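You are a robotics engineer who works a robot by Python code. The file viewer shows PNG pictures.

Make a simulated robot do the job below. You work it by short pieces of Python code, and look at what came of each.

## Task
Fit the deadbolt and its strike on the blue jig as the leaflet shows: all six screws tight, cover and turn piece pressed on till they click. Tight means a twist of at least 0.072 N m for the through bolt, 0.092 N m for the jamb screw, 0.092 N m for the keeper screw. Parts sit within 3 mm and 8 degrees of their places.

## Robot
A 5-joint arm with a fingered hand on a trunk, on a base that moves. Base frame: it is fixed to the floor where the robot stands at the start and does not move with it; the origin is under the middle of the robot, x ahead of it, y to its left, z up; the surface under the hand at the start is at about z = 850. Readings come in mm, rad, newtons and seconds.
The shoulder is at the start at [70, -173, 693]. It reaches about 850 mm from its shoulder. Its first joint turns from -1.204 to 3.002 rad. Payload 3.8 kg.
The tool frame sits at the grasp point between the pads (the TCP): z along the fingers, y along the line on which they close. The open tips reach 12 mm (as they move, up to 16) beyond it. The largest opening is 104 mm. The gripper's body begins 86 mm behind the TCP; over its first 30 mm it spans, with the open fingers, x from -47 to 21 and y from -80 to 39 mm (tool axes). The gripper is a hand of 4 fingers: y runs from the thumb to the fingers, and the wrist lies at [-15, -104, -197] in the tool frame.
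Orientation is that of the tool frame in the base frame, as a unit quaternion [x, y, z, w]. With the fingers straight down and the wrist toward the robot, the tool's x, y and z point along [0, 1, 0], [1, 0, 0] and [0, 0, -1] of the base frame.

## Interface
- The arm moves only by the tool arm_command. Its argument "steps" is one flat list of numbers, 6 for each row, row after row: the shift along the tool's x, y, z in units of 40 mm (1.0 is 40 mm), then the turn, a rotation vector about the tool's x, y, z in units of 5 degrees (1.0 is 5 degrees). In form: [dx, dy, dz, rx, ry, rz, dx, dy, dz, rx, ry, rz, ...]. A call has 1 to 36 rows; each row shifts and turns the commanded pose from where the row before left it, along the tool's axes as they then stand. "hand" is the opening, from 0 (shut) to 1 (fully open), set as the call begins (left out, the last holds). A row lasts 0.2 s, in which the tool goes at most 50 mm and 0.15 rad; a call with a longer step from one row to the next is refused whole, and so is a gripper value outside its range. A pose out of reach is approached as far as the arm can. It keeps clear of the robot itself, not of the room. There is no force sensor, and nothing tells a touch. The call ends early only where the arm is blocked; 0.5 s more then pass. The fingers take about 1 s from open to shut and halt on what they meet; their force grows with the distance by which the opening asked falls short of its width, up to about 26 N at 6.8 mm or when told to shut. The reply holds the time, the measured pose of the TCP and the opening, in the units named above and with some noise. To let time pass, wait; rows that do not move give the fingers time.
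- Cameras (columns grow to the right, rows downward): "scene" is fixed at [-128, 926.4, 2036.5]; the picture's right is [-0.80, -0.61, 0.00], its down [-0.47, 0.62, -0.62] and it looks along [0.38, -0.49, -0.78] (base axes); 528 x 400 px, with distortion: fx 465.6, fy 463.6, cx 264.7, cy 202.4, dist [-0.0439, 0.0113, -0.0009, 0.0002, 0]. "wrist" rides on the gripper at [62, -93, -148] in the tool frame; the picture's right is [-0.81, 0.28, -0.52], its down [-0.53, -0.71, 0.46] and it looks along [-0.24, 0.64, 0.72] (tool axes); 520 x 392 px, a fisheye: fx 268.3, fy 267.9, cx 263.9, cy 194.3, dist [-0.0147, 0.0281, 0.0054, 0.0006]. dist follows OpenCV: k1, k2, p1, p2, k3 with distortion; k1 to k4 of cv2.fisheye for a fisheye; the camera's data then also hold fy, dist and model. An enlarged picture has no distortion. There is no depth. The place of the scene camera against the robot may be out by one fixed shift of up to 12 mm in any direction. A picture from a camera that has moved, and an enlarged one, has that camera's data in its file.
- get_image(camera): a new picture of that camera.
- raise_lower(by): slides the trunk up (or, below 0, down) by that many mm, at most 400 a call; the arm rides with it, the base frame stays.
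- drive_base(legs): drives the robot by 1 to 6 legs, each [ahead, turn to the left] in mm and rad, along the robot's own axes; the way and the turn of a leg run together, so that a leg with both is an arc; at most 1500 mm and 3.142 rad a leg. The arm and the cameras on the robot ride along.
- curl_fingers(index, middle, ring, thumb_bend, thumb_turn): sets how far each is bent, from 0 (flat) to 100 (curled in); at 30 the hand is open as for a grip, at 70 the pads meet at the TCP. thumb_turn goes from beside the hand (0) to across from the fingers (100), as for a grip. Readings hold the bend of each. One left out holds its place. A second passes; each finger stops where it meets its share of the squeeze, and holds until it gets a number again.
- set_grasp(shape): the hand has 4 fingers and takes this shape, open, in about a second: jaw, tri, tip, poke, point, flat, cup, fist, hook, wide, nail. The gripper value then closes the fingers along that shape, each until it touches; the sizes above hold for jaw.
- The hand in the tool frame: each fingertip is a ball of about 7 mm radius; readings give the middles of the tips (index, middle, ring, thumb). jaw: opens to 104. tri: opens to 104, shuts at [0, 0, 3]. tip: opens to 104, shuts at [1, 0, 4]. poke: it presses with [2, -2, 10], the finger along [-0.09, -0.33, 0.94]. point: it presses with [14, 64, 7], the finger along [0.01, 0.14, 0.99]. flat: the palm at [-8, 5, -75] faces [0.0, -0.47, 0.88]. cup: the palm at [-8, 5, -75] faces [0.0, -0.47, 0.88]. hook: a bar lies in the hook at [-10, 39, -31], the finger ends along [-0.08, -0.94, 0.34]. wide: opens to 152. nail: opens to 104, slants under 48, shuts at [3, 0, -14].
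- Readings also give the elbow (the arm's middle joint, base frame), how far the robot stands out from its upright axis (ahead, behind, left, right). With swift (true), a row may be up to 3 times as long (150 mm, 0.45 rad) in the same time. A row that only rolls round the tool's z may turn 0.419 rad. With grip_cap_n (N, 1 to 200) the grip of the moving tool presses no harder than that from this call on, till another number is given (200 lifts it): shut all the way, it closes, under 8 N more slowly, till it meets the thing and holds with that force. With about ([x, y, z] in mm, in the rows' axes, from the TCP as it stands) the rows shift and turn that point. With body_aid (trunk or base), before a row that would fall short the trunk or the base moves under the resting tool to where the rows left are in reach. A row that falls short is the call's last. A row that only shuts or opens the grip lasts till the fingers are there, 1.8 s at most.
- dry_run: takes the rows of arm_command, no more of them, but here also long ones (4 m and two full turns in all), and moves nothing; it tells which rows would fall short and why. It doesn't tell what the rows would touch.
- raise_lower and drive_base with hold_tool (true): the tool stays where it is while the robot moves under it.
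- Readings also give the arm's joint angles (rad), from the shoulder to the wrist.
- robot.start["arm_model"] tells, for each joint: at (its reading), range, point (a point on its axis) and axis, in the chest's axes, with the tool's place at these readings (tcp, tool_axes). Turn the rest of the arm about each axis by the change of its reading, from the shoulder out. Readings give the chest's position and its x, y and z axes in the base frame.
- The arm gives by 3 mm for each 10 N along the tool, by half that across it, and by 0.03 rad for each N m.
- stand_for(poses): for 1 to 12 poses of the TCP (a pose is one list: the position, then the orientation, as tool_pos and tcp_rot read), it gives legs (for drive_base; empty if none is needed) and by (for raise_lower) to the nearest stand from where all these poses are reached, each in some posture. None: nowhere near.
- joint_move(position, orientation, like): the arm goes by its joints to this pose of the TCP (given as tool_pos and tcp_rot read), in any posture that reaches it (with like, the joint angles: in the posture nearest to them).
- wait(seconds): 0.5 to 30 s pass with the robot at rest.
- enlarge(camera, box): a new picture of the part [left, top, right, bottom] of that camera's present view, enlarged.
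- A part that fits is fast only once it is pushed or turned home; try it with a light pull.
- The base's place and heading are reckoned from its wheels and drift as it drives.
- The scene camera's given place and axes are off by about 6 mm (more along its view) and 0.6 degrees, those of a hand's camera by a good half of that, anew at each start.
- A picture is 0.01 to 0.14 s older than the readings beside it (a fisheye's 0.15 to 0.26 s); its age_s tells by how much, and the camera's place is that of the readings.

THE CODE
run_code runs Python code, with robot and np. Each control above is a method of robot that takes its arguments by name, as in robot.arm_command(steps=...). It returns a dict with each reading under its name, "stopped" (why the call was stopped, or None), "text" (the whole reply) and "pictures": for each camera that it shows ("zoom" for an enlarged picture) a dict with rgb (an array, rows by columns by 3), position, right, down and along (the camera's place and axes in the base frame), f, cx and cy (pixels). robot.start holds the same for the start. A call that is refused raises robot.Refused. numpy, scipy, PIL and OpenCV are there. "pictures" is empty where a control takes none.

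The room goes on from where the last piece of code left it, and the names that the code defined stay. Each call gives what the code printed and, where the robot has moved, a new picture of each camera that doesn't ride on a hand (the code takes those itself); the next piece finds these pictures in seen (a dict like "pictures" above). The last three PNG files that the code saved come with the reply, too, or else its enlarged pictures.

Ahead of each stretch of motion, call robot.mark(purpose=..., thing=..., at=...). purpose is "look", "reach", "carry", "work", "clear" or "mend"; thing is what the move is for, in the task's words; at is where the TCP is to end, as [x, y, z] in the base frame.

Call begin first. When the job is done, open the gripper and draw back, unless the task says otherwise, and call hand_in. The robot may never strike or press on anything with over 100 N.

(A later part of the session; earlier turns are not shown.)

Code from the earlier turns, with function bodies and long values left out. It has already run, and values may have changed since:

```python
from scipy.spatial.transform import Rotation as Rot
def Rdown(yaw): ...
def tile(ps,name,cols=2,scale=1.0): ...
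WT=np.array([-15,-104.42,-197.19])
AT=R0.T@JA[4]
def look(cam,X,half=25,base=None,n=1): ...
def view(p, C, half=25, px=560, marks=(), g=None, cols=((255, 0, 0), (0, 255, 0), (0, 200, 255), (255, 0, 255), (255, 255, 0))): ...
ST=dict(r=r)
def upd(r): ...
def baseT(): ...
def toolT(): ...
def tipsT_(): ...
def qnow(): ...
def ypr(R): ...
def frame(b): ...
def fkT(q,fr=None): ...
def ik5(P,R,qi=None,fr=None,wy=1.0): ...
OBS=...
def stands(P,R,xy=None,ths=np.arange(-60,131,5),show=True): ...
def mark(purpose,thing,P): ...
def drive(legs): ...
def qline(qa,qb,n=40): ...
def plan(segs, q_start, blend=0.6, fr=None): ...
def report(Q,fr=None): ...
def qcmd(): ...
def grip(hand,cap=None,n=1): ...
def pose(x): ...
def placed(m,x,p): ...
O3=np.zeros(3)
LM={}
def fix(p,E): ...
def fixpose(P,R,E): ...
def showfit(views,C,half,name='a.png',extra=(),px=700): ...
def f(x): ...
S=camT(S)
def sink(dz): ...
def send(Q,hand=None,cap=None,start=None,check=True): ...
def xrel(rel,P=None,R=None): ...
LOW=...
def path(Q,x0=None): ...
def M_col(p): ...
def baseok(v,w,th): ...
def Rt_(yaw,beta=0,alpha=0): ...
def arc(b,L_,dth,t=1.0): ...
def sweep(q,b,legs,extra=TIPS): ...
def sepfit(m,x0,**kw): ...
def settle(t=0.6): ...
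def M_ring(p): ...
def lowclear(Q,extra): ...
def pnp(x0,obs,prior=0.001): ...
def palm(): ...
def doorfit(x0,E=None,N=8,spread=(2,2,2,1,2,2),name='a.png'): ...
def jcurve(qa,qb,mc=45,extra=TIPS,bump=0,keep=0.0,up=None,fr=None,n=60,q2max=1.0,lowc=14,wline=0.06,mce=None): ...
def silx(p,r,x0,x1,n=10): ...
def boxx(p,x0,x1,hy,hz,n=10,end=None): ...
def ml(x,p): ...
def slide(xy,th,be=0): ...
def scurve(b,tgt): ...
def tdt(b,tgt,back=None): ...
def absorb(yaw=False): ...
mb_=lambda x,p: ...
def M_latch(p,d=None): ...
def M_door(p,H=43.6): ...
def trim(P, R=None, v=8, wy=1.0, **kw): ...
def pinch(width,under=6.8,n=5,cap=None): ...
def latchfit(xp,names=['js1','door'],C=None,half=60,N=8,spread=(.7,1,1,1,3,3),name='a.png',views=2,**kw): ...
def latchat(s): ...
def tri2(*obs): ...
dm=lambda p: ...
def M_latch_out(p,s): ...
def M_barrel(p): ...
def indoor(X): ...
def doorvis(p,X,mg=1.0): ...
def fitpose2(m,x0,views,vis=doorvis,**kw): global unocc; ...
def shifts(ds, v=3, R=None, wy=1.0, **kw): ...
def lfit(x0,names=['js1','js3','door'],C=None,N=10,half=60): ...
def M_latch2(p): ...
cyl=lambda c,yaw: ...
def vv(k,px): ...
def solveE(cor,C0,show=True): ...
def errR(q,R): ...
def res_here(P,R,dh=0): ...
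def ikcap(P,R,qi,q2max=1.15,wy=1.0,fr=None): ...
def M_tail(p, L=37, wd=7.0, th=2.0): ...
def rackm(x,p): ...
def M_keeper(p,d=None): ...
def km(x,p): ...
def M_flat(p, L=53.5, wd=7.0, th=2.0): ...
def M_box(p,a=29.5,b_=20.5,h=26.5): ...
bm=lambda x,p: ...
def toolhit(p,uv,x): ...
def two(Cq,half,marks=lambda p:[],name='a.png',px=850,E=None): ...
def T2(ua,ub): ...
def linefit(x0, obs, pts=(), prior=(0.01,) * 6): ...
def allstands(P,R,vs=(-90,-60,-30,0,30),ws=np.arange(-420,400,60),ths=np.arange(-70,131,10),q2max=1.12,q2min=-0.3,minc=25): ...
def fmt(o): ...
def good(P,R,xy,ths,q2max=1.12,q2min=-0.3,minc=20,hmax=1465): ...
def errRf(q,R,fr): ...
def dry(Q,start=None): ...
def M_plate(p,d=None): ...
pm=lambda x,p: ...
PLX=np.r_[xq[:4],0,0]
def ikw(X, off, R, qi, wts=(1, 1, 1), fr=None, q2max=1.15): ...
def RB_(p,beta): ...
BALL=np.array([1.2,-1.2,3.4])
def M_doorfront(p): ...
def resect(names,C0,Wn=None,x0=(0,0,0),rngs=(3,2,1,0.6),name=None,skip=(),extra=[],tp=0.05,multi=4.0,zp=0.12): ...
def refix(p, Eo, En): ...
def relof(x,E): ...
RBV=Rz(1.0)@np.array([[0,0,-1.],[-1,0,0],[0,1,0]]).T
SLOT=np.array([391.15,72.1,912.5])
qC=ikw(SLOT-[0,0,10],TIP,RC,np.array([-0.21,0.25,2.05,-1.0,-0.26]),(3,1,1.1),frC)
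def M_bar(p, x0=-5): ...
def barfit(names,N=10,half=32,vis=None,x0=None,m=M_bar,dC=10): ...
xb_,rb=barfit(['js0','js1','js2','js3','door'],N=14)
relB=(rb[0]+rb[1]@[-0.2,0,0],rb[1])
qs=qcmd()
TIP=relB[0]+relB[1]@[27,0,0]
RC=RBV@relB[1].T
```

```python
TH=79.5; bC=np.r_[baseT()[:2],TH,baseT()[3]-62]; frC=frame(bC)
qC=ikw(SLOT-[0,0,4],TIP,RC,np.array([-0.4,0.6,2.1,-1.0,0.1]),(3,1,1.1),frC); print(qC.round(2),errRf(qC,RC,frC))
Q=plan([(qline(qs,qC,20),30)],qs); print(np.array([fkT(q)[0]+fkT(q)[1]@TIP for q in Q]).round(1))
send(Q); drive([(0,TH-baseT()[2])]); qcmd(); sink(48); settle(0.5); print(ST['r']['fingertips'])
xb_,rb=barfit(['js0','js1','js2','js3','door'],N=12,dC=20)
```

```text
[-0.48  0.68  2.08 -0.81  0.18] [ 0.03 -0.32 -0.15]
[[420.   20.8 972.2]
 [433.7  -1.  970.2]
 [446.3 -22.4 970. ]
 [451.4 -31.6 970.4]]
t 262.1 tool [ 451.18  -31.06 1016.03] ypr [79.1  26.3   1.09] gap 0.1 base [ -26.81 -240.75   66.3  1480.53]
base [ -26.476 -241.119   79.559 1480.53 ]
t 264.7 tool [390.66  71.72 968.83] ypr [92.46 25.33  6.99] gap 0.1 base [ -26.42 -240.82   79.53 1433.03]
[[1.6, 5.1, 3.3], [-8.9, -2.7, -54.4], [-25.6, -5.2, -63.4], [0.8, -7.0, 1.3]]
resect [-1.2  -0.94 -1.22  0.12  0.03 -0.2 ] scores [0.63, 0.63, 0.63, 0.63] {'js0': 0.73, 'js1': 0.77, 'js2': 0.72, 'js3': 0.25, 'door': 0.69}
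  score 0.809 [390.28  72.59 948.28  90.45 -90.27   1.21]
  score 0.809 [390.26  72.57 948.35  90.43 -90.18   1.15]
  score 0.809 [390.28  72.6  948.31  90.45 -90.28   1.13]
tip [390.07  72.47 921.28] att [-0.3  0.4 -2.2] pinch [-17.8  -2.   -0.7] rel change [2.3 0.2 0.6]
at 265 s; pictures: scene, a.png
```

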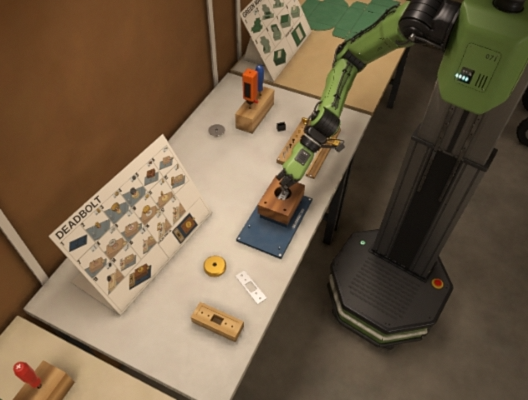

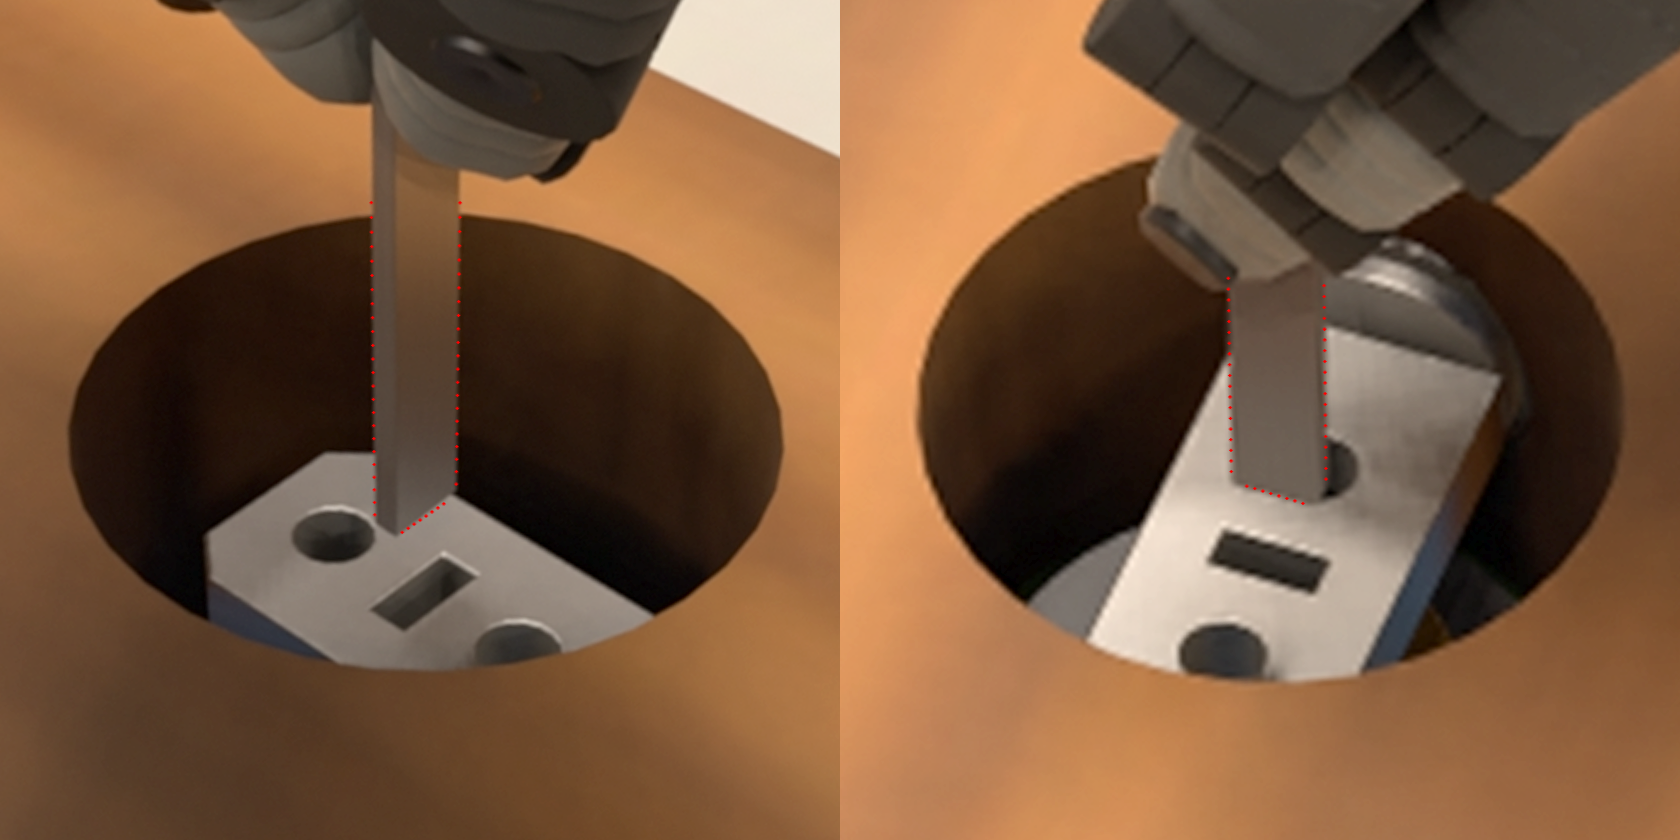

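```python
Cx,Rx_=pose(xb_); xr=xrel(relB,*fixpose(*toolT(),ST['E'])); C=pose(xr)[0]+pose(xr)[1]@[20,0,0]
va,vb=[view(p,C,32,840) for p in ST['views']]
sl,d_=tri2((va,(424,591.5)),(vb,(430.3,560.3))); print(sl,d_); tip=Cx+Rx_@[27,0,0]
tipb,d_=tri2((va,(426.5,513.5)),(vb,(435,493))); print('tip by hand',tipb,d_)
d=np.r_[(sl-tip)[:2]+[0.1,-0.1],0]; print('correct',d); assert np.linalg.norm(d)<2.5
relB=rb; Pc,Rc0=ST['cmd']; q=qs=ik5(Pc,Rc0,qnow()); Pc,Rc0=fkT(qs); T0=Pc+Rc0@(relB[0]+relB[1]@[27,0,0]); TIP=relB[0]+relB[1]@[27,0,0]
Q=[]
for dz in (2.5,6.0,8.5,11.5,16.5): q=ikw(T0+d-[0,0,dz],TIP,Rc0,q,(3,1,1.1)); Q.append(q)
mark('work','tailpiece',fkT(Q[-1])[0]); send(np.array(Q)); print(ST['r']['fingertips'])
va,vb=two(np.array([391,72,922.]),32,px=840)
```

```text
[390.859  72.419 912.736] [np.float64(0.15628519611433822), np.float64(0.15628519611459096)]
tip by hand [390.708  72.298 921.041] [np.float64(0.41322440533495564), np.float64(0.4132244053350702)]
correct [ 0.889 -0.149  0.   ]
Traceback (most recent call last):
  File "code197", line 9, in <module>
    mark('work','tailpiece',fkT(Q[-1])[0]); send(np.array(Q)); print(ST['r']['fingertips'])
                                            ~~~~^^^^^^^^^^^^^
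  File "code54", line 20, in send
    if not t.startswith('every'): raise RuntimeError(t)
                                  ^^^^^^^^^^^^^^^^^^^^^
RuntimeError: would fall short: row 1, 2, 3, 4, 5 (row 1: the arm can't take that pose from this posture; short by 60.0 mm and 1.361 rad; no clear posture reaches the last pose from here; with body_aid the robot looks for a place from which the rows are in reach)
fingertips at the last pose, as now bent (base frame): [[336.0, 144.0, 916.0], [278.0, 125.0, 911.0], [268.0, 119.0, 924.0], [336.0, 132.0, 915.0]]
at 265 s; pictures: scene
```

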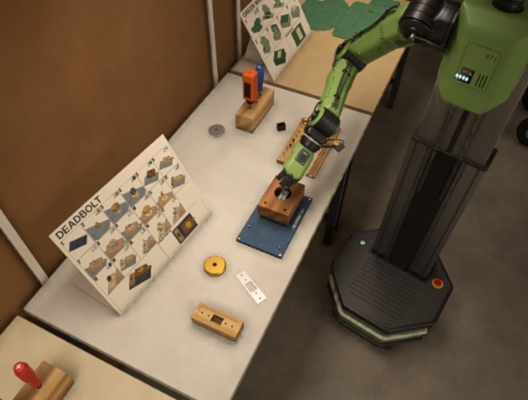

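```python
am=robot.start['arm_model']; print(am.keys() if isinstance(am,dict) else am)
import linecache
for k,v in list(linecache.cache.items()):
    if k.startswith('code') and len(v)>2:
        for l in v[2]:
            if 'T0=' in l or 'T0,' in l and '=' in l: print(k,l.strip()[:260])
print(WT,AT)
```

```text
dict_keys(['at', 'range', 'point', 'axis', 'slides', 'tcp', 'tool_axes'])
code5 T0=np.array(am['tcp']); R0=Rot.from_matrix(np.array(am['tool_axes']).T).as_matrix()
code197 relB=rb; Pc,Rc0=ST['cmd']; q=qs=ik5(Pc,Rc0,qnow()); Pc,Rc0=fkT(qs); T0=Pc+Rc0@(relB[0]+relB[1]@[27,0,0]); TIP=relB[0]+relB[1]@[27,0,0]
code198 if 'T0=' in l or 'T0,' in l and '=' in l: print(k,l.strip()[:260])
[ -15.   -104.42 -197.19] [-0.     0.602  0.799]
at 265 s; pictures: none, as the robot has not moved
```

```python
T0=np.array(am['tcp']); print(fkT(qnow())[0],toolT()[0],ST['cmd'][0])
import copy
_GUARD={k:copy.deepcopy(globals()[k]) for k in ('T0','R0','JP','JA','q0','WT','SH','L1','L2','U0','F0','AT','ny','nx','Rq0','QR','RD','RT','O3','LEG','S0')}
def guard():
    for k,v in _GUARD.items():
        g=globals()[k]
        if not isinstance(v,dict) and not (np.shape(g)==np.shape(v) and np.allclose(g,v)): print('restored',k); globals()[k]=copy.deepcopy(v)
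assert np.linalg.norm(fkT(qnow())[0]-toolT()[0])<3
d=np.array([0.8,-0.15,0]); Pc,Rc0=ST['cmd']; q=qs=ik5(Pc,Rc0,qnow()); Pc,Rc0=fkT(qs); X0=Pc+Rc0@TIP
Q=[]
for dz in (2.5,6.0,8.5,11.5,16.5): q=ikw(X0+d-[0,0,dz],TIP,Rc0,q,(3,1,1.1)); Q.append(q)
path(Q); mark('work','tailpiece',fkT(Q[-1])[0]); send(np.array(Q)); print(ST['r']['fingertips'])
va,vb=two(np.array([391,72,922.]),32,px=840)
```

```text
[389.562  71.203 967.978] [390.665  71.717 968.53 ] [390.07   72.261 967.497]
[[390.9  72.1 965.   92.5  25.3   7.    0.7]
 [391.   72.1 961.5  92.5  25.3   7.    0.7]
 [391.   72.1 959.   92.6  25.2   7.    0.6]
 [391.   72.1 956.   92.6  25.2   7.    0.6]
 [391.1  72.1 951.   92.6  25.1   7.1   0.6]]
t 266.5 tool [390.29  71.89 952.73] ypr [92.58 25.21  6.91] gap 0.1 base [ -26.52 -240.8    79.54 1433.03]
[[1.6, 5.1, 3.3], [-8.9, -2.7, -54.4], [-25.6, -5.2, -63.4], [0.8, -7.0, 1.3]]
at 267 s; pictures: scene, a.png
```

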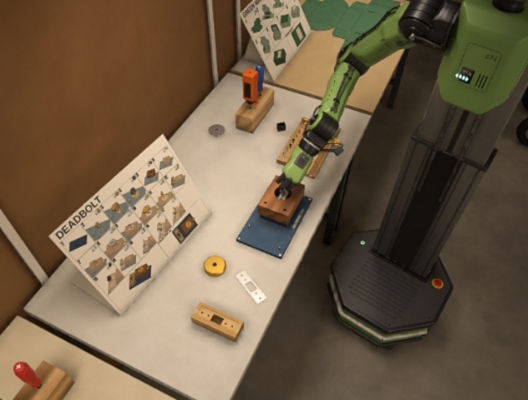

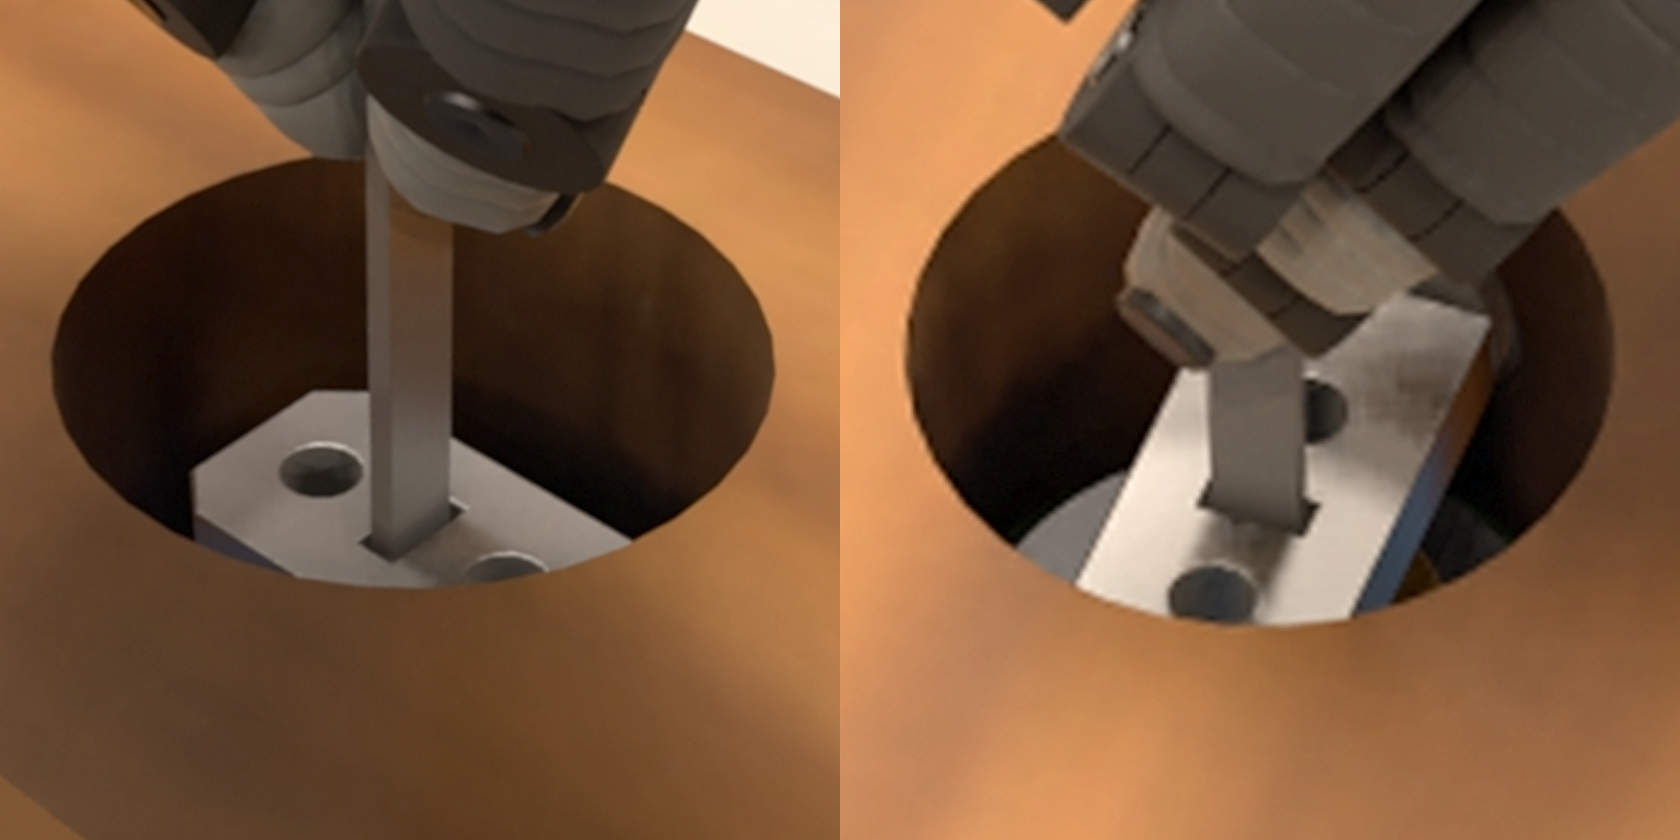

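```python
Pc,Rc0=ST['cmd']; q=qs=ik5(Pc,Rc0,qnow()); Pc,Rc0=fkT(qs); X0=Pc+Rc0@TIP; Q=[]
for dz in (3.5,6.5,9,12): q=ikw(X0+[0,-0.4,-dz],TIP,Rc0,q,(3,1,1.1)); Q.append(q)
send(np.array(Q)); print(ST['r']['fingertips'])
va,vb=two(np.array([391,72,930.]),32,px=840,name='b.png')
mark('clear','tailpiece',ST['cmd'][0]); grip(14/104,cap=200,n=1); settle(0.5)
E=resect(['js0','js1','js2','js3','door'],np.array([391,72,935.]),x0=ST['E'][1][:3],extra=palm()[:1],multi=2); ST['E']=E
va,vb=two(np.array([391,72,930.]),32,lambda p:[[[391,72,z] for z in (945,951.6)]],px=840)
```

```text
t 267.6 tool [390.9   70.85 939.83] ypr [92.69 25.    6.85] gap 0.1 base [ -26.52 -240.8    79.54 1433.03]
[[1.6, 5.1, 3.3], [-8.9, -2.7, -54.4], [-25.6, -5.2, -63.4], [0.8, -7.0, 1.3]]
t 269.1 tool [391.    70.84 939.93] ypr [92.69 25.    6.85] gap 13.1 base [ -26.52 -240.8    79.54 1433.03]
[[1.4, 13.8, 3.5], [-9.6, -3.4, -49.5], [-25.2, -7.2, -56.1], [-0.2, -14.2, 3.0]] [64.0, 94.0, 95.0, 65.0, 100.0]
resect [-1.12 -1.44 -1.02  0.04  0.01 -0.22] scores [0.59, 0.59, 0.59, 0.58] {'js0': 0.77, 'js1': 0.77, 'js2': 0.74, 'js3': 0.03, 'door': 0.65}
at 270 s; pictures: scene, b.png, a.png
```

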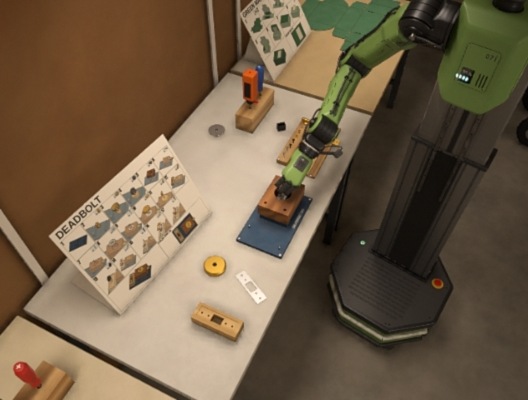

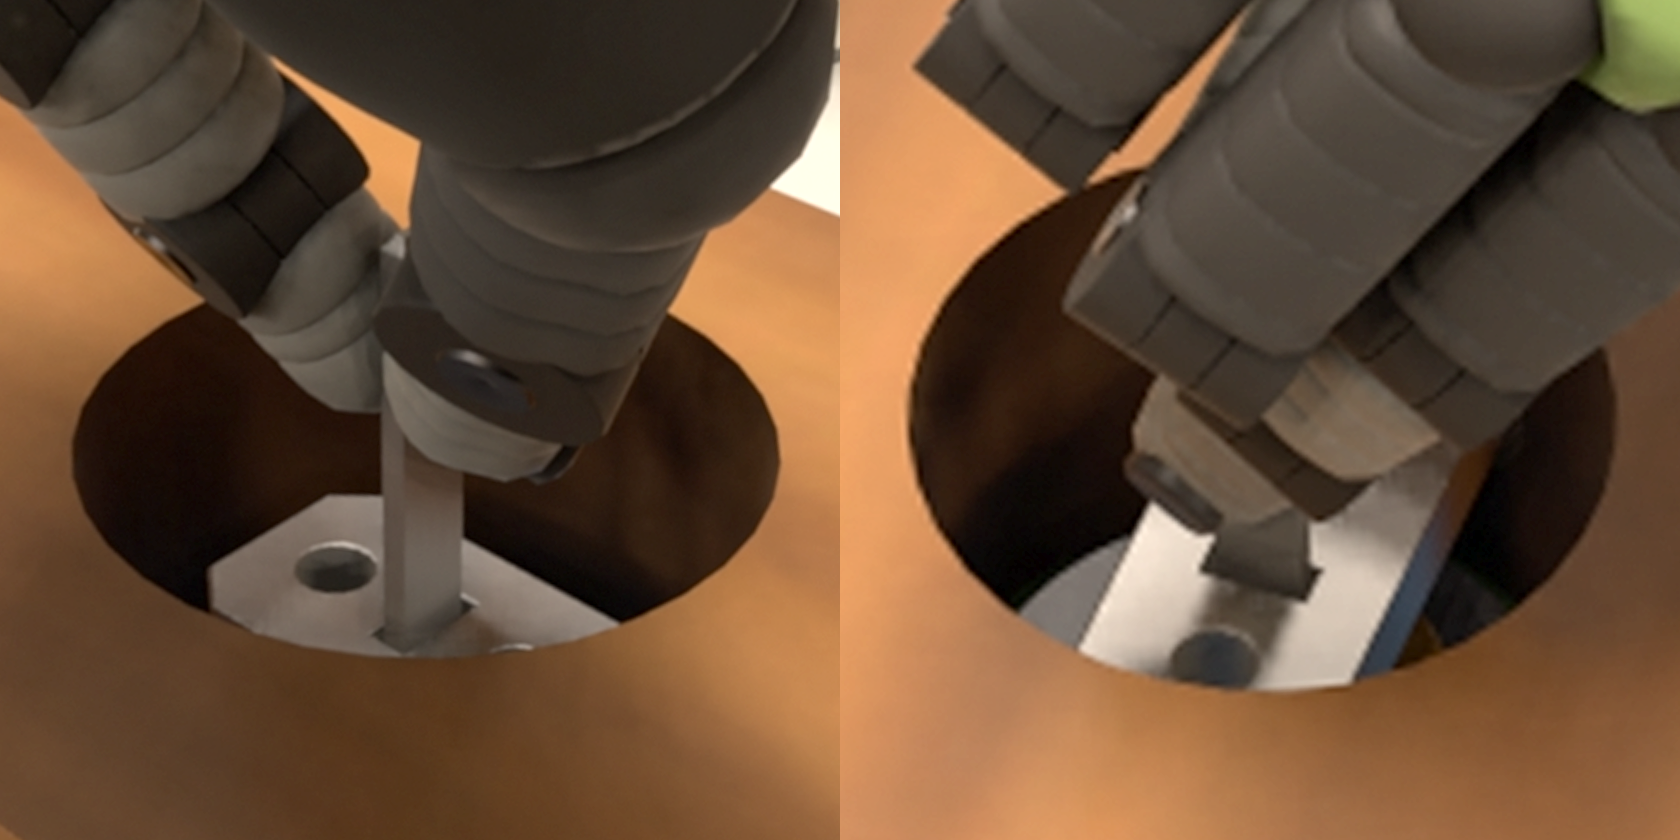

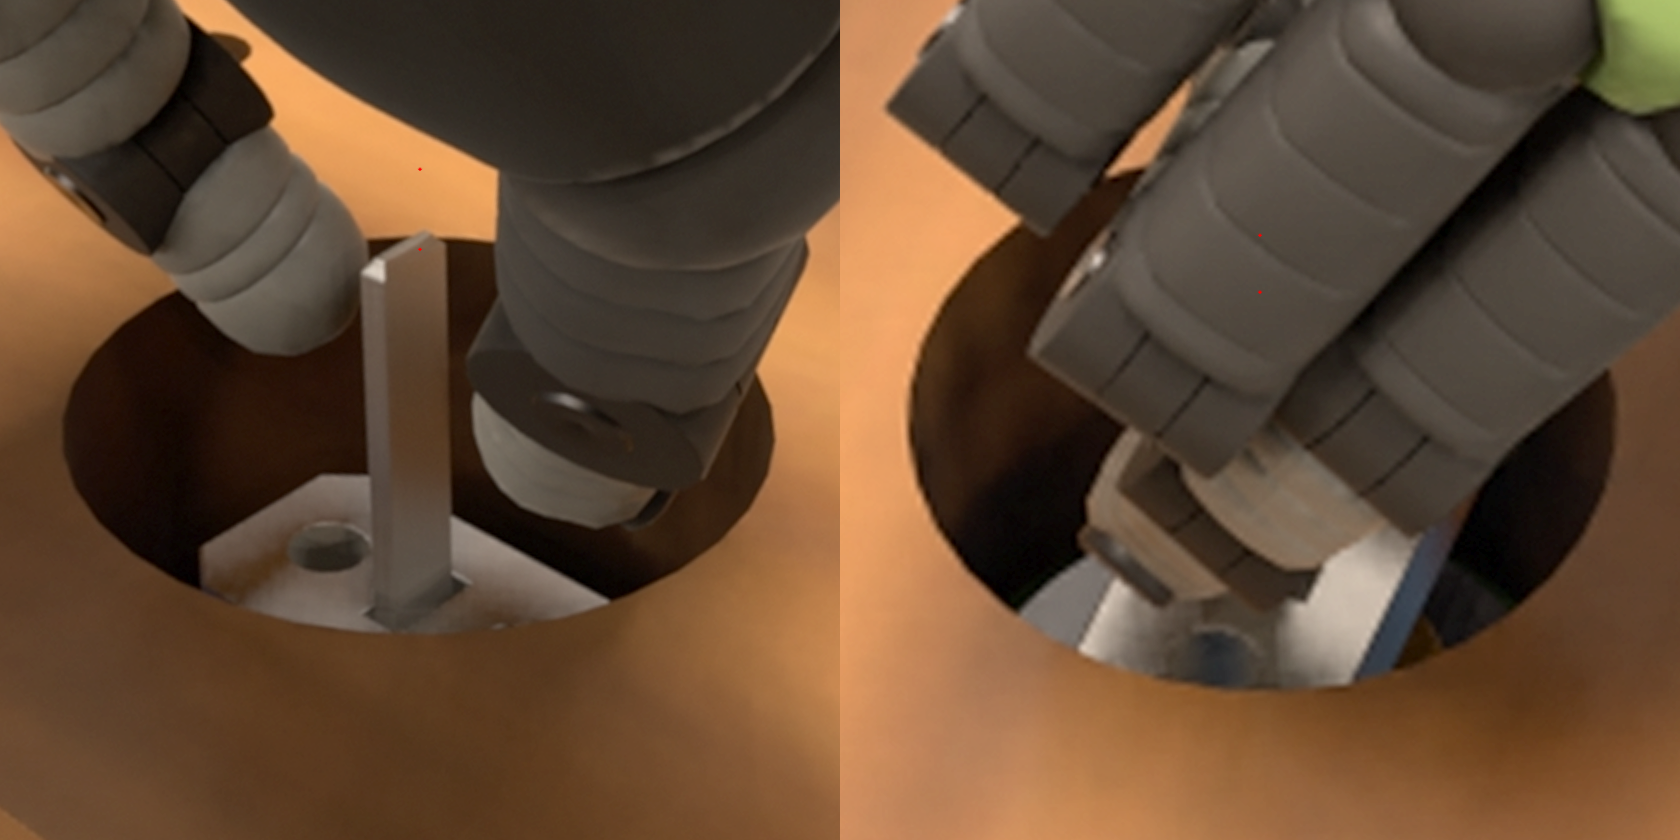

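```python
guard(); absorb()
LOW.pop('bar',None); LM.pop('bar',None); LOW['tail']=([385,68,900.],[397,77,946])
OBS['drv']=([642,-279,848.],[689,-232,1078])
PP_=np.array([755.3,-157.6,860.]); PQ=np.array([390.8,72.2,941.])
for xy in [(-26,-241),(-10,-150),(0,-100),(20,-60),(20,0)]:
    print(xy)
    for psi in (10,0,-15,-30):
        a=good(PP_,Rdown(psi),xy,np.arange(0,110,4.),minc=10,hmax=1400); c=good(PQ,Rdown(psi-23.5),xy,np.arange(0,130,4.),hmax=1440)
        if a and c: print('  psi',psi,'pick',fmt(a),'| place',fmt(c))
```

```text
(-26, -241)
(-10, -150)
(0, -100)
  psi 0 pick 20/1358/0.21 96/1378/0.95 100/1381/0.87 104/1377/0.81 | place 88/1422/0.62
(20, -60)
  psi 0 pick 12/1349/0.13 84/1390/1.06 | place 92/1428/0.63
(20, 0)
  psi 0 pick 76/1379/1.11 80/1392/1.02 | place 88/1394/0.73 92/1412/0.72
  psi -15 pick 16/1228/0.32 20/1342/0.35 | place 84/1430/0.57
at 270 s; pictures: none, as the robot has not moved
```

```python
for xy in [(-26,-241),(-10,-160),(0,-100),(10,-40),(10,30),(10,100)]:
    print(xy)
    for psi in (12,0,-15,-30,-45):
        a=good(PP_,Rdown(psi),xy,np.arange(-20,110,4.),minc=8,hmax=1465); c=good(PQ,Rdown(psi-23.5),xy,np.arange(-20,140,4.),hmax=1470)
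        if a or c: print('  psi',psi,'pick',fmt(a),'| place',fmt(c))
```

```text
(-26, -241)
  psi 12 pick  | place 92/1421/0.63
  psi 0 pick 40/1304/0.40 44/1370/0.44 | place 
  psi -15 pick 48/1244/0.58 52/1330/0.60 56/1381/0.62 60/1413/0.65 | place 
  psi -30 pick 56/1280/0.69 60/1349/0.70 64/1390/0.71 68/1412/0.74 | place 
  psi -45 pick 60/1258/0.76 64/1336/0.75 68/1374/0.77 | place 
(-10, -160)
  psi 12 pick  | place 92/1435/0.66
  psi 0 pick 28/1306/0.29 32/1385/0.33 | place 92/1460/0.58
  psi -15 pick 36/1146/0.50 40/1297/0.52 44/1364/0.54 48/1410/0.57 52/1441/0.60 | place 
  psi -30 pick 44/1185/0.65 48/1306/0.65 52/1369/0.66 56/1412/0.67 60/1439/0.69 | place 
  psi -45 pick 52/1287/0.71 56/1359/0.71 60/1402/0.71 64/1426/0.73 | place 
(0, -100)
  psi 12 pick  | place 88/1398/0.72 92/1426/0.71 96/1451/0.70
  psi 0 pick 20/1358/0.21 96/1378/0.95 100/1381/0.87 104/1377/0.81 | place 88/1422/0.62 92/1460/0.60
  psi -15 pick 32/1292/0.46 36/1364/0.49 40/1412/0.52 44/1445/0.55 | place 
  psi -30 pick 40/1279/0.61 44/1352/0.62 48/1401/0.64 52/1436/0.65 56/1458/0.68 | place 
  psi -45 pick 44/1237/0.70 48/1332/0.69 52/1389/0.69 56/1425/0.70 60/1445/0.72 | place 
(10, -40)
  psi 12 pick  | place 92/1396/0.83
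  psi 0 pick 8/1337/0.09 84/1383/1.04 88/1392/0.96 92/1396/0.88 96/1391/0.83 | place 88/1416/0.67 92/1442/0.65 96/1466/0.63
  psi -15 pick 24/1298/0.39 28/1373/0.42 32/1421/0.46 36/1451/0.49 | place 
  psi -30 pick 32/1251/0.57 36/1335/0.58 40/1389/0.60 44/1429/0.62 48/1456/0.64 | place 
  psi -45 pick 40/1296/0.67 44/1365/0.67 48/1411/0.68 52/1442/0.69 | place 
(10, 30)
  psi 0 pick -16/1005/-0.25 -12/977/-0.18 -8/1014/-0.10 -8/1244/-0.09 76/1369/1.09 80/1377/1.01 84/1379/0.94 88/1373/0.88 | place 
  psi -15 pick 12/1211/0.28 16/1342/0.32 20/1401/0.36 | place 80/1426/0.61 84/1454/0.59
  psi -30 pick 24/1240/0.51 28/1330/0.54 32/1386/0.56 36/1424/0.59 | place 
  psi -45 pick 32/1258/0.65 36/1339/0.66 40/1391/0.67 44/1425/0.68 | place 
(10, 100)
  psi 0 pick 72/1346/1.09 76/1347/1.02 | place 
  psi -15 pick 4/1295/0.20 | place 72/1397/0.74 76/1415/0.72 80/1431/0.70
  psi -30 pick 16/1223/0.46 20/1324/0.49 24/1379/0.52 28/1409/0.56 | place 68/1430/0.57 72/1464/0.55
  psi -45 pick 24/1079/0.67 24/1185/0.63 28/1305/0.63 32/1364/0.65 36/1401/0.67 | place
at 270 s; pictures: none, as the robot has not moved
```

```python
xy=baseT()[:2]
for psi in (0,3,6,9):
    print('psi',psi); stands(PP_,Rdown(psi),xy=xy,ths=np.arange(30,52,3.))
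    R_=Rdown(psi-23.5)
    for th in (84,88,92,96,100):
        o=[]
        for h in (1430,1460,1485):
            fr=frame(np.r_[xy,th,h]); q=ikw(PQ,O3,R_,np.array([-0.2,0.6,1.6,-1.2,1.9]),(1,1,1),fr); o.append(f"{h}: q2 {q[1]:.2f} q3 {q[2]:.2f} {errRf(q,R_,fr).round(1)}")
        print('   ',th,' | '.join(o))
```

```text
psi 0
th  39.0 h  1285 q [ 0.69  0.39  0.93 -1.08  0.51] sens [-0.01 -0.12  0.03] (8, 'drv') los 41
th  42.0 h  1346 q [ 0.67  0.42  0.71 -0.86  0.56] sens [-0.02 -0.11  0.05] (10, 'drv') los 41
th  45.0 h  1384 q [ 0.7   0.45  0.49 -0.68  0.58] sens [-0.06 -0.11  0.07] (11, 'drv') los 41
    84 1430: q2 0.48 q3 1.84 [ 2.6  7.6 -0.3] | 1460: q2 0.46 q3 1.74 [ 2.9  8.9 -0.4] | 1485: q2 0.44 q3 1.66 [ 3.2 10.  -0.6]
    88 1430: q2 0.53 q3 1.85 [ 1.1  3.8 -0.2] | 1460: q2 0.50 q3 1.76 [ 1.5  5.3 -0.4] | 1485: q2 0.48 q3 1.68 [ 1.7  6.6 -0.6]
    92 1430: q2 0.58 q3 1.87 [-0.  -0.2  0. ] | 1460: q2 0.55 q3 1.78 [ 0.3  1.6 -0.2] | 1485: q2 0.53 q3 1.70 [ 0.6  3.  -0.4]
    96 1430: q2 0.63 q3 1.88 [-0.8 -4.3  0.6] | 1460: q2 0.59 q3 1.79 [-0.4 -2.3  0.3] | 1485: q2 0.56 q3 1.71 [-0.1 -0.6  0.1]
    100 1430: q2 0.67 q3 1.90 [-1.  -8.4  1.4] | 1460: q2 0.63 q3 1.81 [-0.6 -6.1  1.2] | 1485: q2 0.60 q3 1.72 [-0.3 -4.3  0.9]
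psi 3
th  36.0 h  1278 q [ 0.73  0.34  0.9  -1.06  0.42] sens [-0.01 -0.11  0.03] (6, 'drv') los 43
th  39.0 h  1345 q [ 0.73  0.37  0.65 -0.82  0.46] sens [-0.02 -0.11  0.04] (6, 'drv') los 43
th  42.0 h  1383 q [ 0.77  0.4   0.4  -0.62  0.48] sens [-0.09 -0.12  0.08] (6, 'drv') los 43
    84 1430: q2 0.49 q3 1.85 [ 2.5  7.7 -0.1] | 1460: q2 0.46 q3 1.76 [ 2.8  9.1 -0.2] | 1485: q2 0.44 q3 1.68 [ 3.  10.2 -0.4]
    88 1430: q2 0.54 q3 1.87 [ 1.1  4.  -0.2] | 1460: q2 0.51 q3 1.78 [ 1.4  5.6 -0.3] | 1485: q2 0.49 q3 1.70 [ 1.6  6.9 -0.5]
    92 1430: q2 0.59 q3 1.89 [ 0.   0.1 -0. ] | 1460: q2 0.56 q3 1.80 [ 0.4  1.9 -0.2] | 1485: q2 0.53 q3 1.71 [ 0.6  3.4 -0.4]
    96 1430: q2 0.64 q3 1.90 [-0.6 -3.9  0.5] | 1460: q2 0.60 q3 1.81 [-0.2 -1.9  0.2] | 1485: q2 0.57 q3 1.73 [-0.  -0.2  0. ]
    100 1430: q2 0.68 q3 1.92 [-0.6 -7.9  1.3] | 1460: q2 0.64 q3 1.82 [-0.3 -5.6  1. ] | 1485: q2 0.61 q3 1.74 [-0.2 -3.8  0.7]
psi 6
    84 1430: q2 0.49 q3 1.87 [2.3 7.8 0. ] | 1460: q2 0.47 q3 1.78 [ 2.6  9.2 -0.1] | 1485: q2 0.45 q3 1.69 [ 2.8 10.4 -0.2]
    88 1430: q2 0.55 q3 1.89 [ 1.   4.1 -0.1] | 1460: q2 0.52 q3 1.79 [ 1.3  5.8 -0.2] | 1485: q2 0.49 q3 1.71 [ 1.5  7.1 -0.4]
    92 1430: q2 0.60 q3 1.90 [ 0.1  0.3 -0. ] | 1460: q2 0.57 q3 1.81 [ 0.4  2.2 -0.2] | 1485: q2 0.54 q3 1.73 [ 0.6  3.7 -0.3]
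    96 1430: q2 0.65 q3 1.92 [-0.4 -3.6  0.4] | 1460: q2 0.61 q3 1.83 [-0.2 -1.5  0.2] | 1485: q2 0.58 q3 1.74 [ 0.   0.2 -0. ]
    100 1430: q2 0.69 q3 1.93 [-0.4 -7.5  1.1] | 1460: q2 0.65 q3 1.84 [-0.1 -5.2  0.8] | 1485: q2 0.62 q3 1.76 [-0.  -3.2  0.6]
psi 9
    84 1430: q2 0.50 q3 1.88 [2.1 7.8 0.2] | 1460: q2 0.47 q3 1.79 [2.4 9.2 0.1] | 1485: q2 0.45 q3 1.71 [ 2.5 10.4  0. ]
    88 1430: q2 0.56 q3 1.90 [ 0.9  4.2 -0. ] | 1460: q2 0.53 q3 1.81 [ 1.2  5.9 -0.2] | 1485: q2 0.50 q3 1.73 [ 1.3  7.3 -0.2]
    92 1430: q2 0.61 q3 1.92 [ 0.1  0.5 -0. ] | 1460: q2 0.57 q3 1.83 [ 0.3  2.4 -0.2] | 1485: q2 0.55 q3 1.74 [ 0.5  4.  -0.3]
    96 1430: q2 0.66 q3 1.93 [-0.3 -3.3  0.3] | 1460: q2 0.62 q3 1.84 [-0.1 -1.2  0.1] | 1485: q2 0.59 q3 1.76 [ 0.   0.6 -0.1]
    100 1430: q2 0.70 q3 1.95 [-0.1 -7.1  1. ] | 1460: q2 0.66 q3 1.86 [ 0.  -4.7  0.7] | 1485: q2 0.63 q3 1.77 [ 0.1 -2.8  0.4]
at 270 s; pictures: none, as the robot has not moved
```

```python
PSI=-15; RP=Rdown(PSI); print(stands(PP_,RP,xy=xy,ths=[56,58,60,62]) and '')
for th in (91,92,93,94):
    fr=frame(np.r_[xy,th,1430]); q=ikw(PQ,O3,Rdown(PSI-23.5),np.array([-0.2,0.6,1.6,-1.2,1.9]),(1,1,1),fr); print(th,q.round(2),errRf(q,Rdown(PSI-23.5),fr))
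mark('clear','tailpiece',ST['cmd'][0]+[0,0,38]); sink(-38)
mark('reach','mounting plate',PP_); upd(robot.set_grasp(shape='tri')); print(ST['r']['fingertips'])
drive([(0,60-baseT()[2])]); qs=qcmd()
bP,qP=stands(PP_,RP,ths=[baseT()[2]])[0]; dh=baseT()[3]-bP[3]
EX3=[(8,46,3,9),(-10,46,3,9),(0,-46,3,9),(0,-58,-15,11),(0,58,-15,14),(-30,12,-33,11)]
Qc=jcurve(qs,qP,extra=EX3,bump=10,lowc=20,q2max=1.0,mc=30); Q=plan([(Qc,42)],qs); report(Q); path(Q[::2]); print(dry(Q),dh)
```

```text
th  56.0 h  1384 q [ 0.5   0.62  0.67 -0.88  1.01] sens [-0.07 -0.12  0.1 ] (28, 'drv') los 24
th  58.0 h  1402 q [ 0.51  0.63  0.55 -0.79  1.03] sens [-0.1  -0.12  0.12] (30, 'drv') los 24
th  60.0 h  1415 q [ 0.53  0.65  0.42 -0.7   1.04] sens [-0.17 -0.13  0.17] (33, 'drv') los 24

91 [-0.17  0.55  1.86 -2.    2.23] [ 5.28 -2.3   4.14]
92 [-0.19  0.57  1.87 -2.    2.25] [ 5.11 -3.31  4.43]
93 [-0.21  0.58  1.87 -2.    2.28] [ 4.95 -4.33  4.73]
94 [-0.23  0.59  1.88 -2.    2.3 ] [ 4.8  -5.34  5.03]
t 270.7 tool [392.9   71.61 977.45] ypr [92.69 25.    6.85] gap 11.8 base [ -23.09 -239.01   79.54 1471.55]
[[7.9, 58.4, 3.8], [-9.2, 54.7, 4.4], [-25.2, -7.2, -56.1], [-0.3, -57.6, 2.5]]
base [ -24.359 -240.285   60.269 1470.75 ]
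th  60.3 h  1417 q [ 0.53  0.65  0.42 -0.69  1.05] sens [-0.18 -0.13  0.17] (33, 'drv') los 24
rows 16 clear (37, 'drv') end [ 755.2 -157.3  913.6] [-14.99  -0.     0.03] [ 0.53  0.65  0.42 -0.69  1.05]
[[ 480.9  -84.   977.6   71.9   25.5   -2.5    0.6]
 [ 527.5  -93.5  971.3   62.2   23.3   -7.2    0.7]
 [ 582.1 -105.1  962.6   48.5   19.1  -11.5    0.7]
 [ 630.7 -115.6  952.6   34.7   14.3  -13.3    0.7]
 [ 674.7 -125.5  941.8   21.2    9.4  -12.7    0.7]
 [ 713.  -135.8  930.8    8.     5.    -9.9    0.7]
 [ 741.9 -147.1  920.7   -4.7    1.8   -5.1    0.6]
 [ 754.1 -155.8  914.5  -13.6    0.2   -0.7    0.6]]
every row is in reach 53.73235501010049
at 278 s; pictures: scene
```

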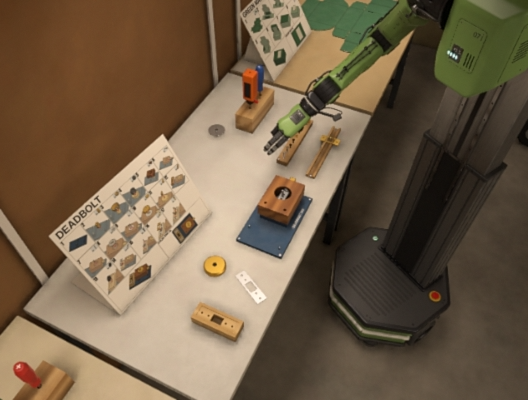

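```python
xy=baseT()[:2]
def bestres(P,R,xy,ths,hs,qi,off=O3,wts=(1,1,1)):
    out=[]
    for th in ths:
        for h in hs:
            fr=frame(np.r_[xy,th,h]); q=ikw(P,off,R,qi,wts,fr); Pq,Rq=fkT(q,fr)
            out.append((np.linalg.norm(errRf(q,R,fr))+np.linalg.norm(Pq+Rq@off-P),th,h,q))
    out.sort(key=lambda o:o[0]); return out
for psi in (-15,-11,-8,-5,-2):
    o=bestres(PQ,Rdown(psi-23.5),xy,np.arange(90,98,1.),(1430,1450,1470),np.array([-0.2,0.6,1.8,-1.8,2.2]))
    print(psi,[(round(r,1),th,h,q[3].round(2)) for r,th,h,q in o[:3]])
    stands(PP_,Rdown(psi),ths=np.arange(44,61,4.))
```

```text
-15 [(np.float64(0.0), np.float64(92.0), 1470, np.float64(-1.97)), (np.float64(1.1), np.float64(91.0), 1470, np.float64(-1.97)), (np.float64(1.1), np.float64(93.0), 1470, np.float64(-1.97))]
th  48.0 h  1249 q [ 0.58  0.58  1.12 -1.34  0.86] sens [-0.04 -0.14  0.04] (22, 'drv') los 24
th  52.0 h  1332 q [ 0.51  0.6   0.9  -1.08  0.96] sens [-0.04 -0.13  0.07] (25, 'drv') los 24
th  56.0 h  1383 q [ 0.5   0.62  0.68 -0.89  1.02] sens [-0.07 -0.12  0.09] (28, 'drv') los 24
th  60.0 h  1415 q [ 0.53  0.65  0.44 -0.71  1.05] sens [-0.16 -0.13  0.16] (33, 'drv') los 24
-11 [(np.float64(0.3), np.float64(93.0), 1470, np.float64(-1.94)), (np.float64(0.6), np.float64(92.0), 1450, np.float64(-2.0)), (np.float64(0.7), np.float64(92.0), 1470, np.float64(-1.94))]
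th  44.0 h  1075 q [ 0.86  0.56  1.31 -1.7   0.61] sens [-0.05 -0.16 -0.02] (9, 'table') los 28
th  44.0 h  1175 q [ 0.7   0.53  1.23 -1.49  0.7 ] sens [-0.04 -0.15  0.02] (17, 'drv') los 28
th  48.0 h  1303 q [ 0.56  0.55  0.98 -1.14  0.83] sens [-0.03 -0.13  0.05] (19, 'drv') los 28
th  52.0 h  1365 q [ 0.53  0.57  0.76 -0.92  0.9 ] sens [-0.04 -0.12  0.08] (22, 'drv') los 28
th  56.0 h  1405 q [ 0.54  0.6   0.52 -0.73  0.94] sens [-0.09 -0.12  0.11] (25, 'drv') los 28
-8 [(np.float64(0.1), np.float64(92.0), 1450, np.float64(-1.98)), (np.float64(0.2), np.float64(93.0), 1470, np.float64(-1.92)), (np.float64(0.8), np.float64(94.0), 1470, np.float64(-1.92))]
th  44.0 h  1254 q [ 0.63  0.5   1.09 -1.26  0.7 ] sens [-0.03 -0.13  0.04] (15, 'drv') los 32
th  48.0 h  1337 q [ 0.56  0.53  0.85 -1.    0.79] sens [-0.03 -0.12  0.06] (17, 'drv') los 32
th  52.0 h  1388 q [ 0.56  0.56  0.62 -0.79  0.84] sens [-0.05 -0.11  0.08] (20, 'drv') los 32
th  56.0 h  1418 q [ 0.61  0.59  0.35 -0.6   0.86] sens [-0.21 -0.14  0.18] (24, 'drv') los 32
-5 [(np.float64(0.3), np.float64(94.0), 1470, np.float64(-1.89)), (np.float64(0.5), np.float64(93.0), 1450, np.float64(-1.96)), (np.float64(0.6), np.float64(92.0), 1450, np.float64(-1.95))]
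th  44.0 h  1305 q [ 0.61  0.48  0.94 -1.07  0.67] sens [-0.02 -0.12  0.04] (13, 'drv') los 36
th  48.0 h  1369 q [ 0.6   0.51  0.69 -0.84  0.73] sens [-0.04 -0.11  0.07] (15, 'drv') los 36
th  52.0 h  1407 q [ 0.63  0.54  0.43 -0.64  0.76] sens [-0.11 -0.12  0.12] (18, 'drv') los 36
-2 [(np.float64(0.1), np.float64(93.0), 1450, np.float64(-1.93)), (np.float64(0.1), np.float64(94.0), 1470, np.float64(-1.87)), (np.float64(0.2), np.float64(92.0), 1430, np.float64(-1.99))]
th  44.0 h  1348 q [ 0.64  0.45  0.75 -0.89  0.62] sens [-0.02 -0.11  0.05] (11, 'drv') los 40
th  48.0 h  1395 q [ 0.67  0.49  0.47 -0.66  0.66] sens [-0.07 -0.11  0.09] (13, 'drv') los 40
at 278 s; pictures: none, as the robot has not moved
```

```python
for Lb in (-40,-80,-120):
    for th in (92,94,96,98):
        bb=arc(baseT(),Lb,th-baseT()[2],1.0)
        o=bestres(PQ,Rdown(-38.5),bb[:2],[th],np.arange(1380,1475,10),np.array([-0.2,0.6,1.8,-1.8,2.2]))[0]; print(Lb,th,bb[:2].round(),round(o[0],1),o[2],o[3].round(2),baseok(*bb[:3]))
```

```text
-40 92 [ -34. -279.] 0.8 1450 [ 0.02  0.52  1.59 -2.    2.16] True
-40 94 [ -33. -279.] 0.6 1470 [-0.    0.52  1.52 -1.94  2.2 ] True
-40 96 [ -32. -279.] 2.8 1470 [-0.03  0.54  1.53 -1.95  2.23] True
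-40 98 [ -32. -279.] 5.0 1470 [-0.07  0.55  1.54 -1.96  2.27] True
-80 92 [ -43. -317.] 2.3 1440 [ 0.15  0.51  1.46 -1.98  2.11] True
-80 94 [ -42. -317.] 0.1 1440 [ 0.12  0.54  1.47 -2.    2.14] True
-80 96 [ -41. -317.] 0.7 1470 [ 0.09  0.53  1.38 -1.91  2.18] True
-80 98 [ -39. -317.] 2.9 1470 [ 0.06  0.55  1.39 -1.92  2.21] True
-120 92 [ -53. -355.] 4.1 1410 [ 0.26  0.53  1.41 -2.    2.05] True
-120 94 [ -51. -356.] 2.0 1420 [ 0.25  0.54  1.37 -1.99  2.08] True
-120 96 [ -49. -356.] 0.1 1430 [ 0.22  0.56  1.35 -1.97  2.11] True
-120 98 [ -47. -356.] 0.3 1470 [ 0.2   0.54  1.22 -1.85  2.15] True
at 278 s; pictures: none, as the robot has not moved
```

```python
drive([(0,50-baseT()[2])]); qs=qcmd(); PSI=-6; RP=Rdown(PSI)
bP,qP=stands(PP_,RP,ths=[baseT()[2]])[-1]; dh=baseT()[3]-bP[3]
Qc=jcurve(qs,qP,extra=EX3,bump=0,lowc=20,q2max=1.0,mc=30); Q=plan([(Qc,42)],qs); report(Q); print(dry(Q),dh)
send(Q,hand=78/104,cap=200); sink(dh-10); settle(0.6); print(ST['r']['fingertips'])
Cq=PLX[:3].copy(); E=resect(['plate'],Cq,x0=(0,0,0),extra=palm()[:1],multi=3); ST['E']=E
print(tipsT_()[[0,1,3]]-E[1][:3]-Cq)
va,vb=two(Cq,55,lambda p:[placed(M_plate,PLX,p)[0],tipsT_()[[0,1,3]]-E[1][:3]])
```

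```text
base [ -24.969 -238.226   50.125 1470.55 ]
th  50.1 h  1386 q [ 0.59  0.53  0.6  -0.77  0.77] sens [-0.05 -0.11  0.08] (18, 'drv') los 34
rows 13 clear (27, 'drv') end [ 755.2 -157.8  943.8] [-5.99 -0.01 -0.02] [ 0.59  0.53  0.6  -0.77  0.77]
every row is in reach 84.05362279977248
t 289.3 tool [ 755.43 -156.19  943.85] ypr [-5.98  0.02  0.16] gap 80.4 base [ -24.59 -239.93   50.17 1470.95]
t 290.7 tool [ 754.8  -156.78  870.25] ypr [-5.82  0.09  0.07] gap 80.4 base [ -25.52 -238.42   50.17 1396.55]
[[8.2, 45.7, 5.0], [-8.9, 45.6, 4.2], [-24.2, -6.9, -55.1], [0.3, -46.5, 3.3]]
resect [-0.34  1.88  3.86 -0.01 -0.01  0.01] scores [0.55, 0.55, 0.55, 0.55] {'plate': 0.55}
[[ 46.038   2.641   2.842]
 [ 44.204 -14.363   3.594]
 [-46.489   4.126   4.507]]
at 291 s; pictures: scene, a.png
```

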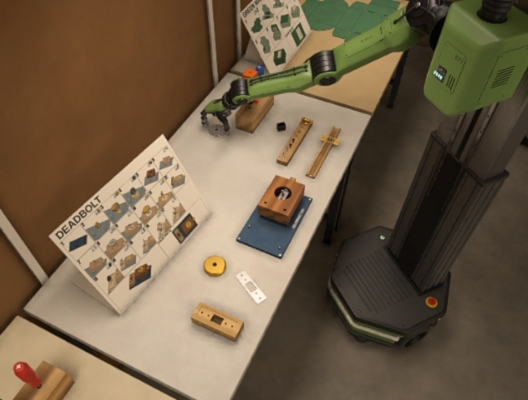

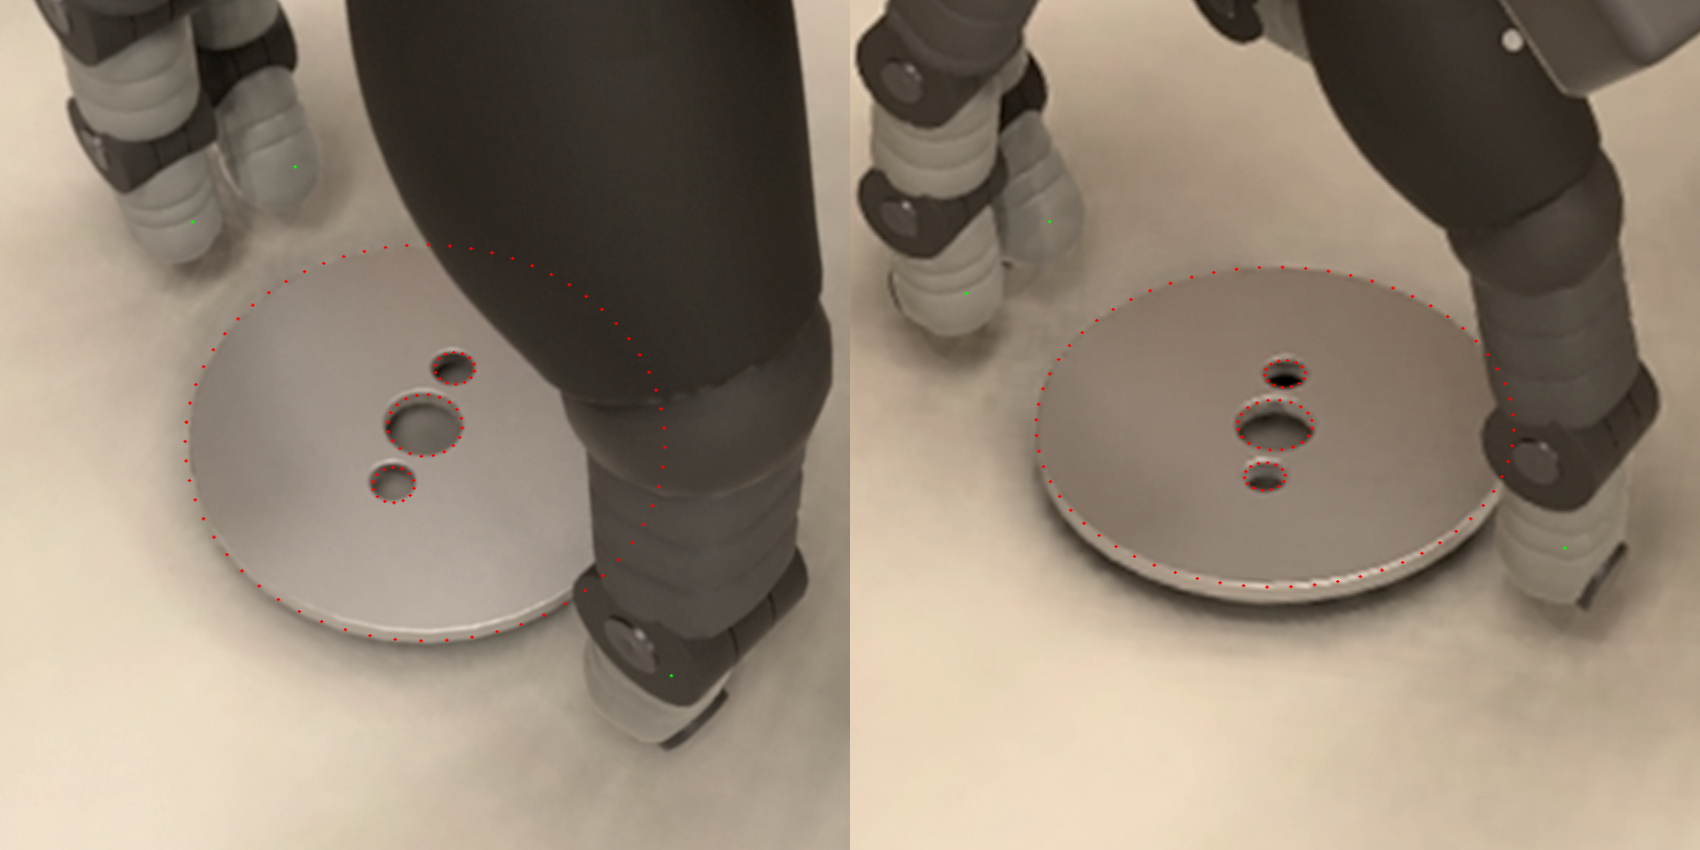

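```python
qs=qcmd(); print(ST['cmd'][0]); shifts([(0,0,-6.0)],v=3); settle(0.5); print(ST['cmd'][0],toolT()[0],ST['r']['fingertips'])
E=resect(['plate'],Cq,x0=(0,1,2),extra=palm()[:1],multi=2); ST['E']=E
va,vb=two(Cq,55,lambda p:[placed(M_plate,PLX,p)[0],tipsT_()[[0,1,3]]-E[1][:3]])
tp=tipsT_()-E[1][:3]; tile([view(look('scene',t,16,S,6),t-[0,0,3],14,500) for t in tp[[0,3]]],'b.png',2)
```

```text
[ 754.657 -157.899  869.779]
t 292.1 tool [ 755.25 -157.07  862.65] ypr [-5.66 -0.27  0.37] gap 80.4 base [ -25.2  -238.38   50.17 1396.55]
[ 754.657 -157.899  863.779] [ 755.311 -156.775  862.95 ] [[8.2, 45.7, 5.0], [-8.9, 45.6, 4.2], [-24.2, -6.9, -55.1], [0.3, -46.5, 3.3]]
resect [-0.78  1.91  3.18 -0.   -0.   -0.  ] scores [0.54, 0.54, 0.54, 0.53] {'plate': 0.54}
at 293 s; pictures: scene, a.png, b.png
```

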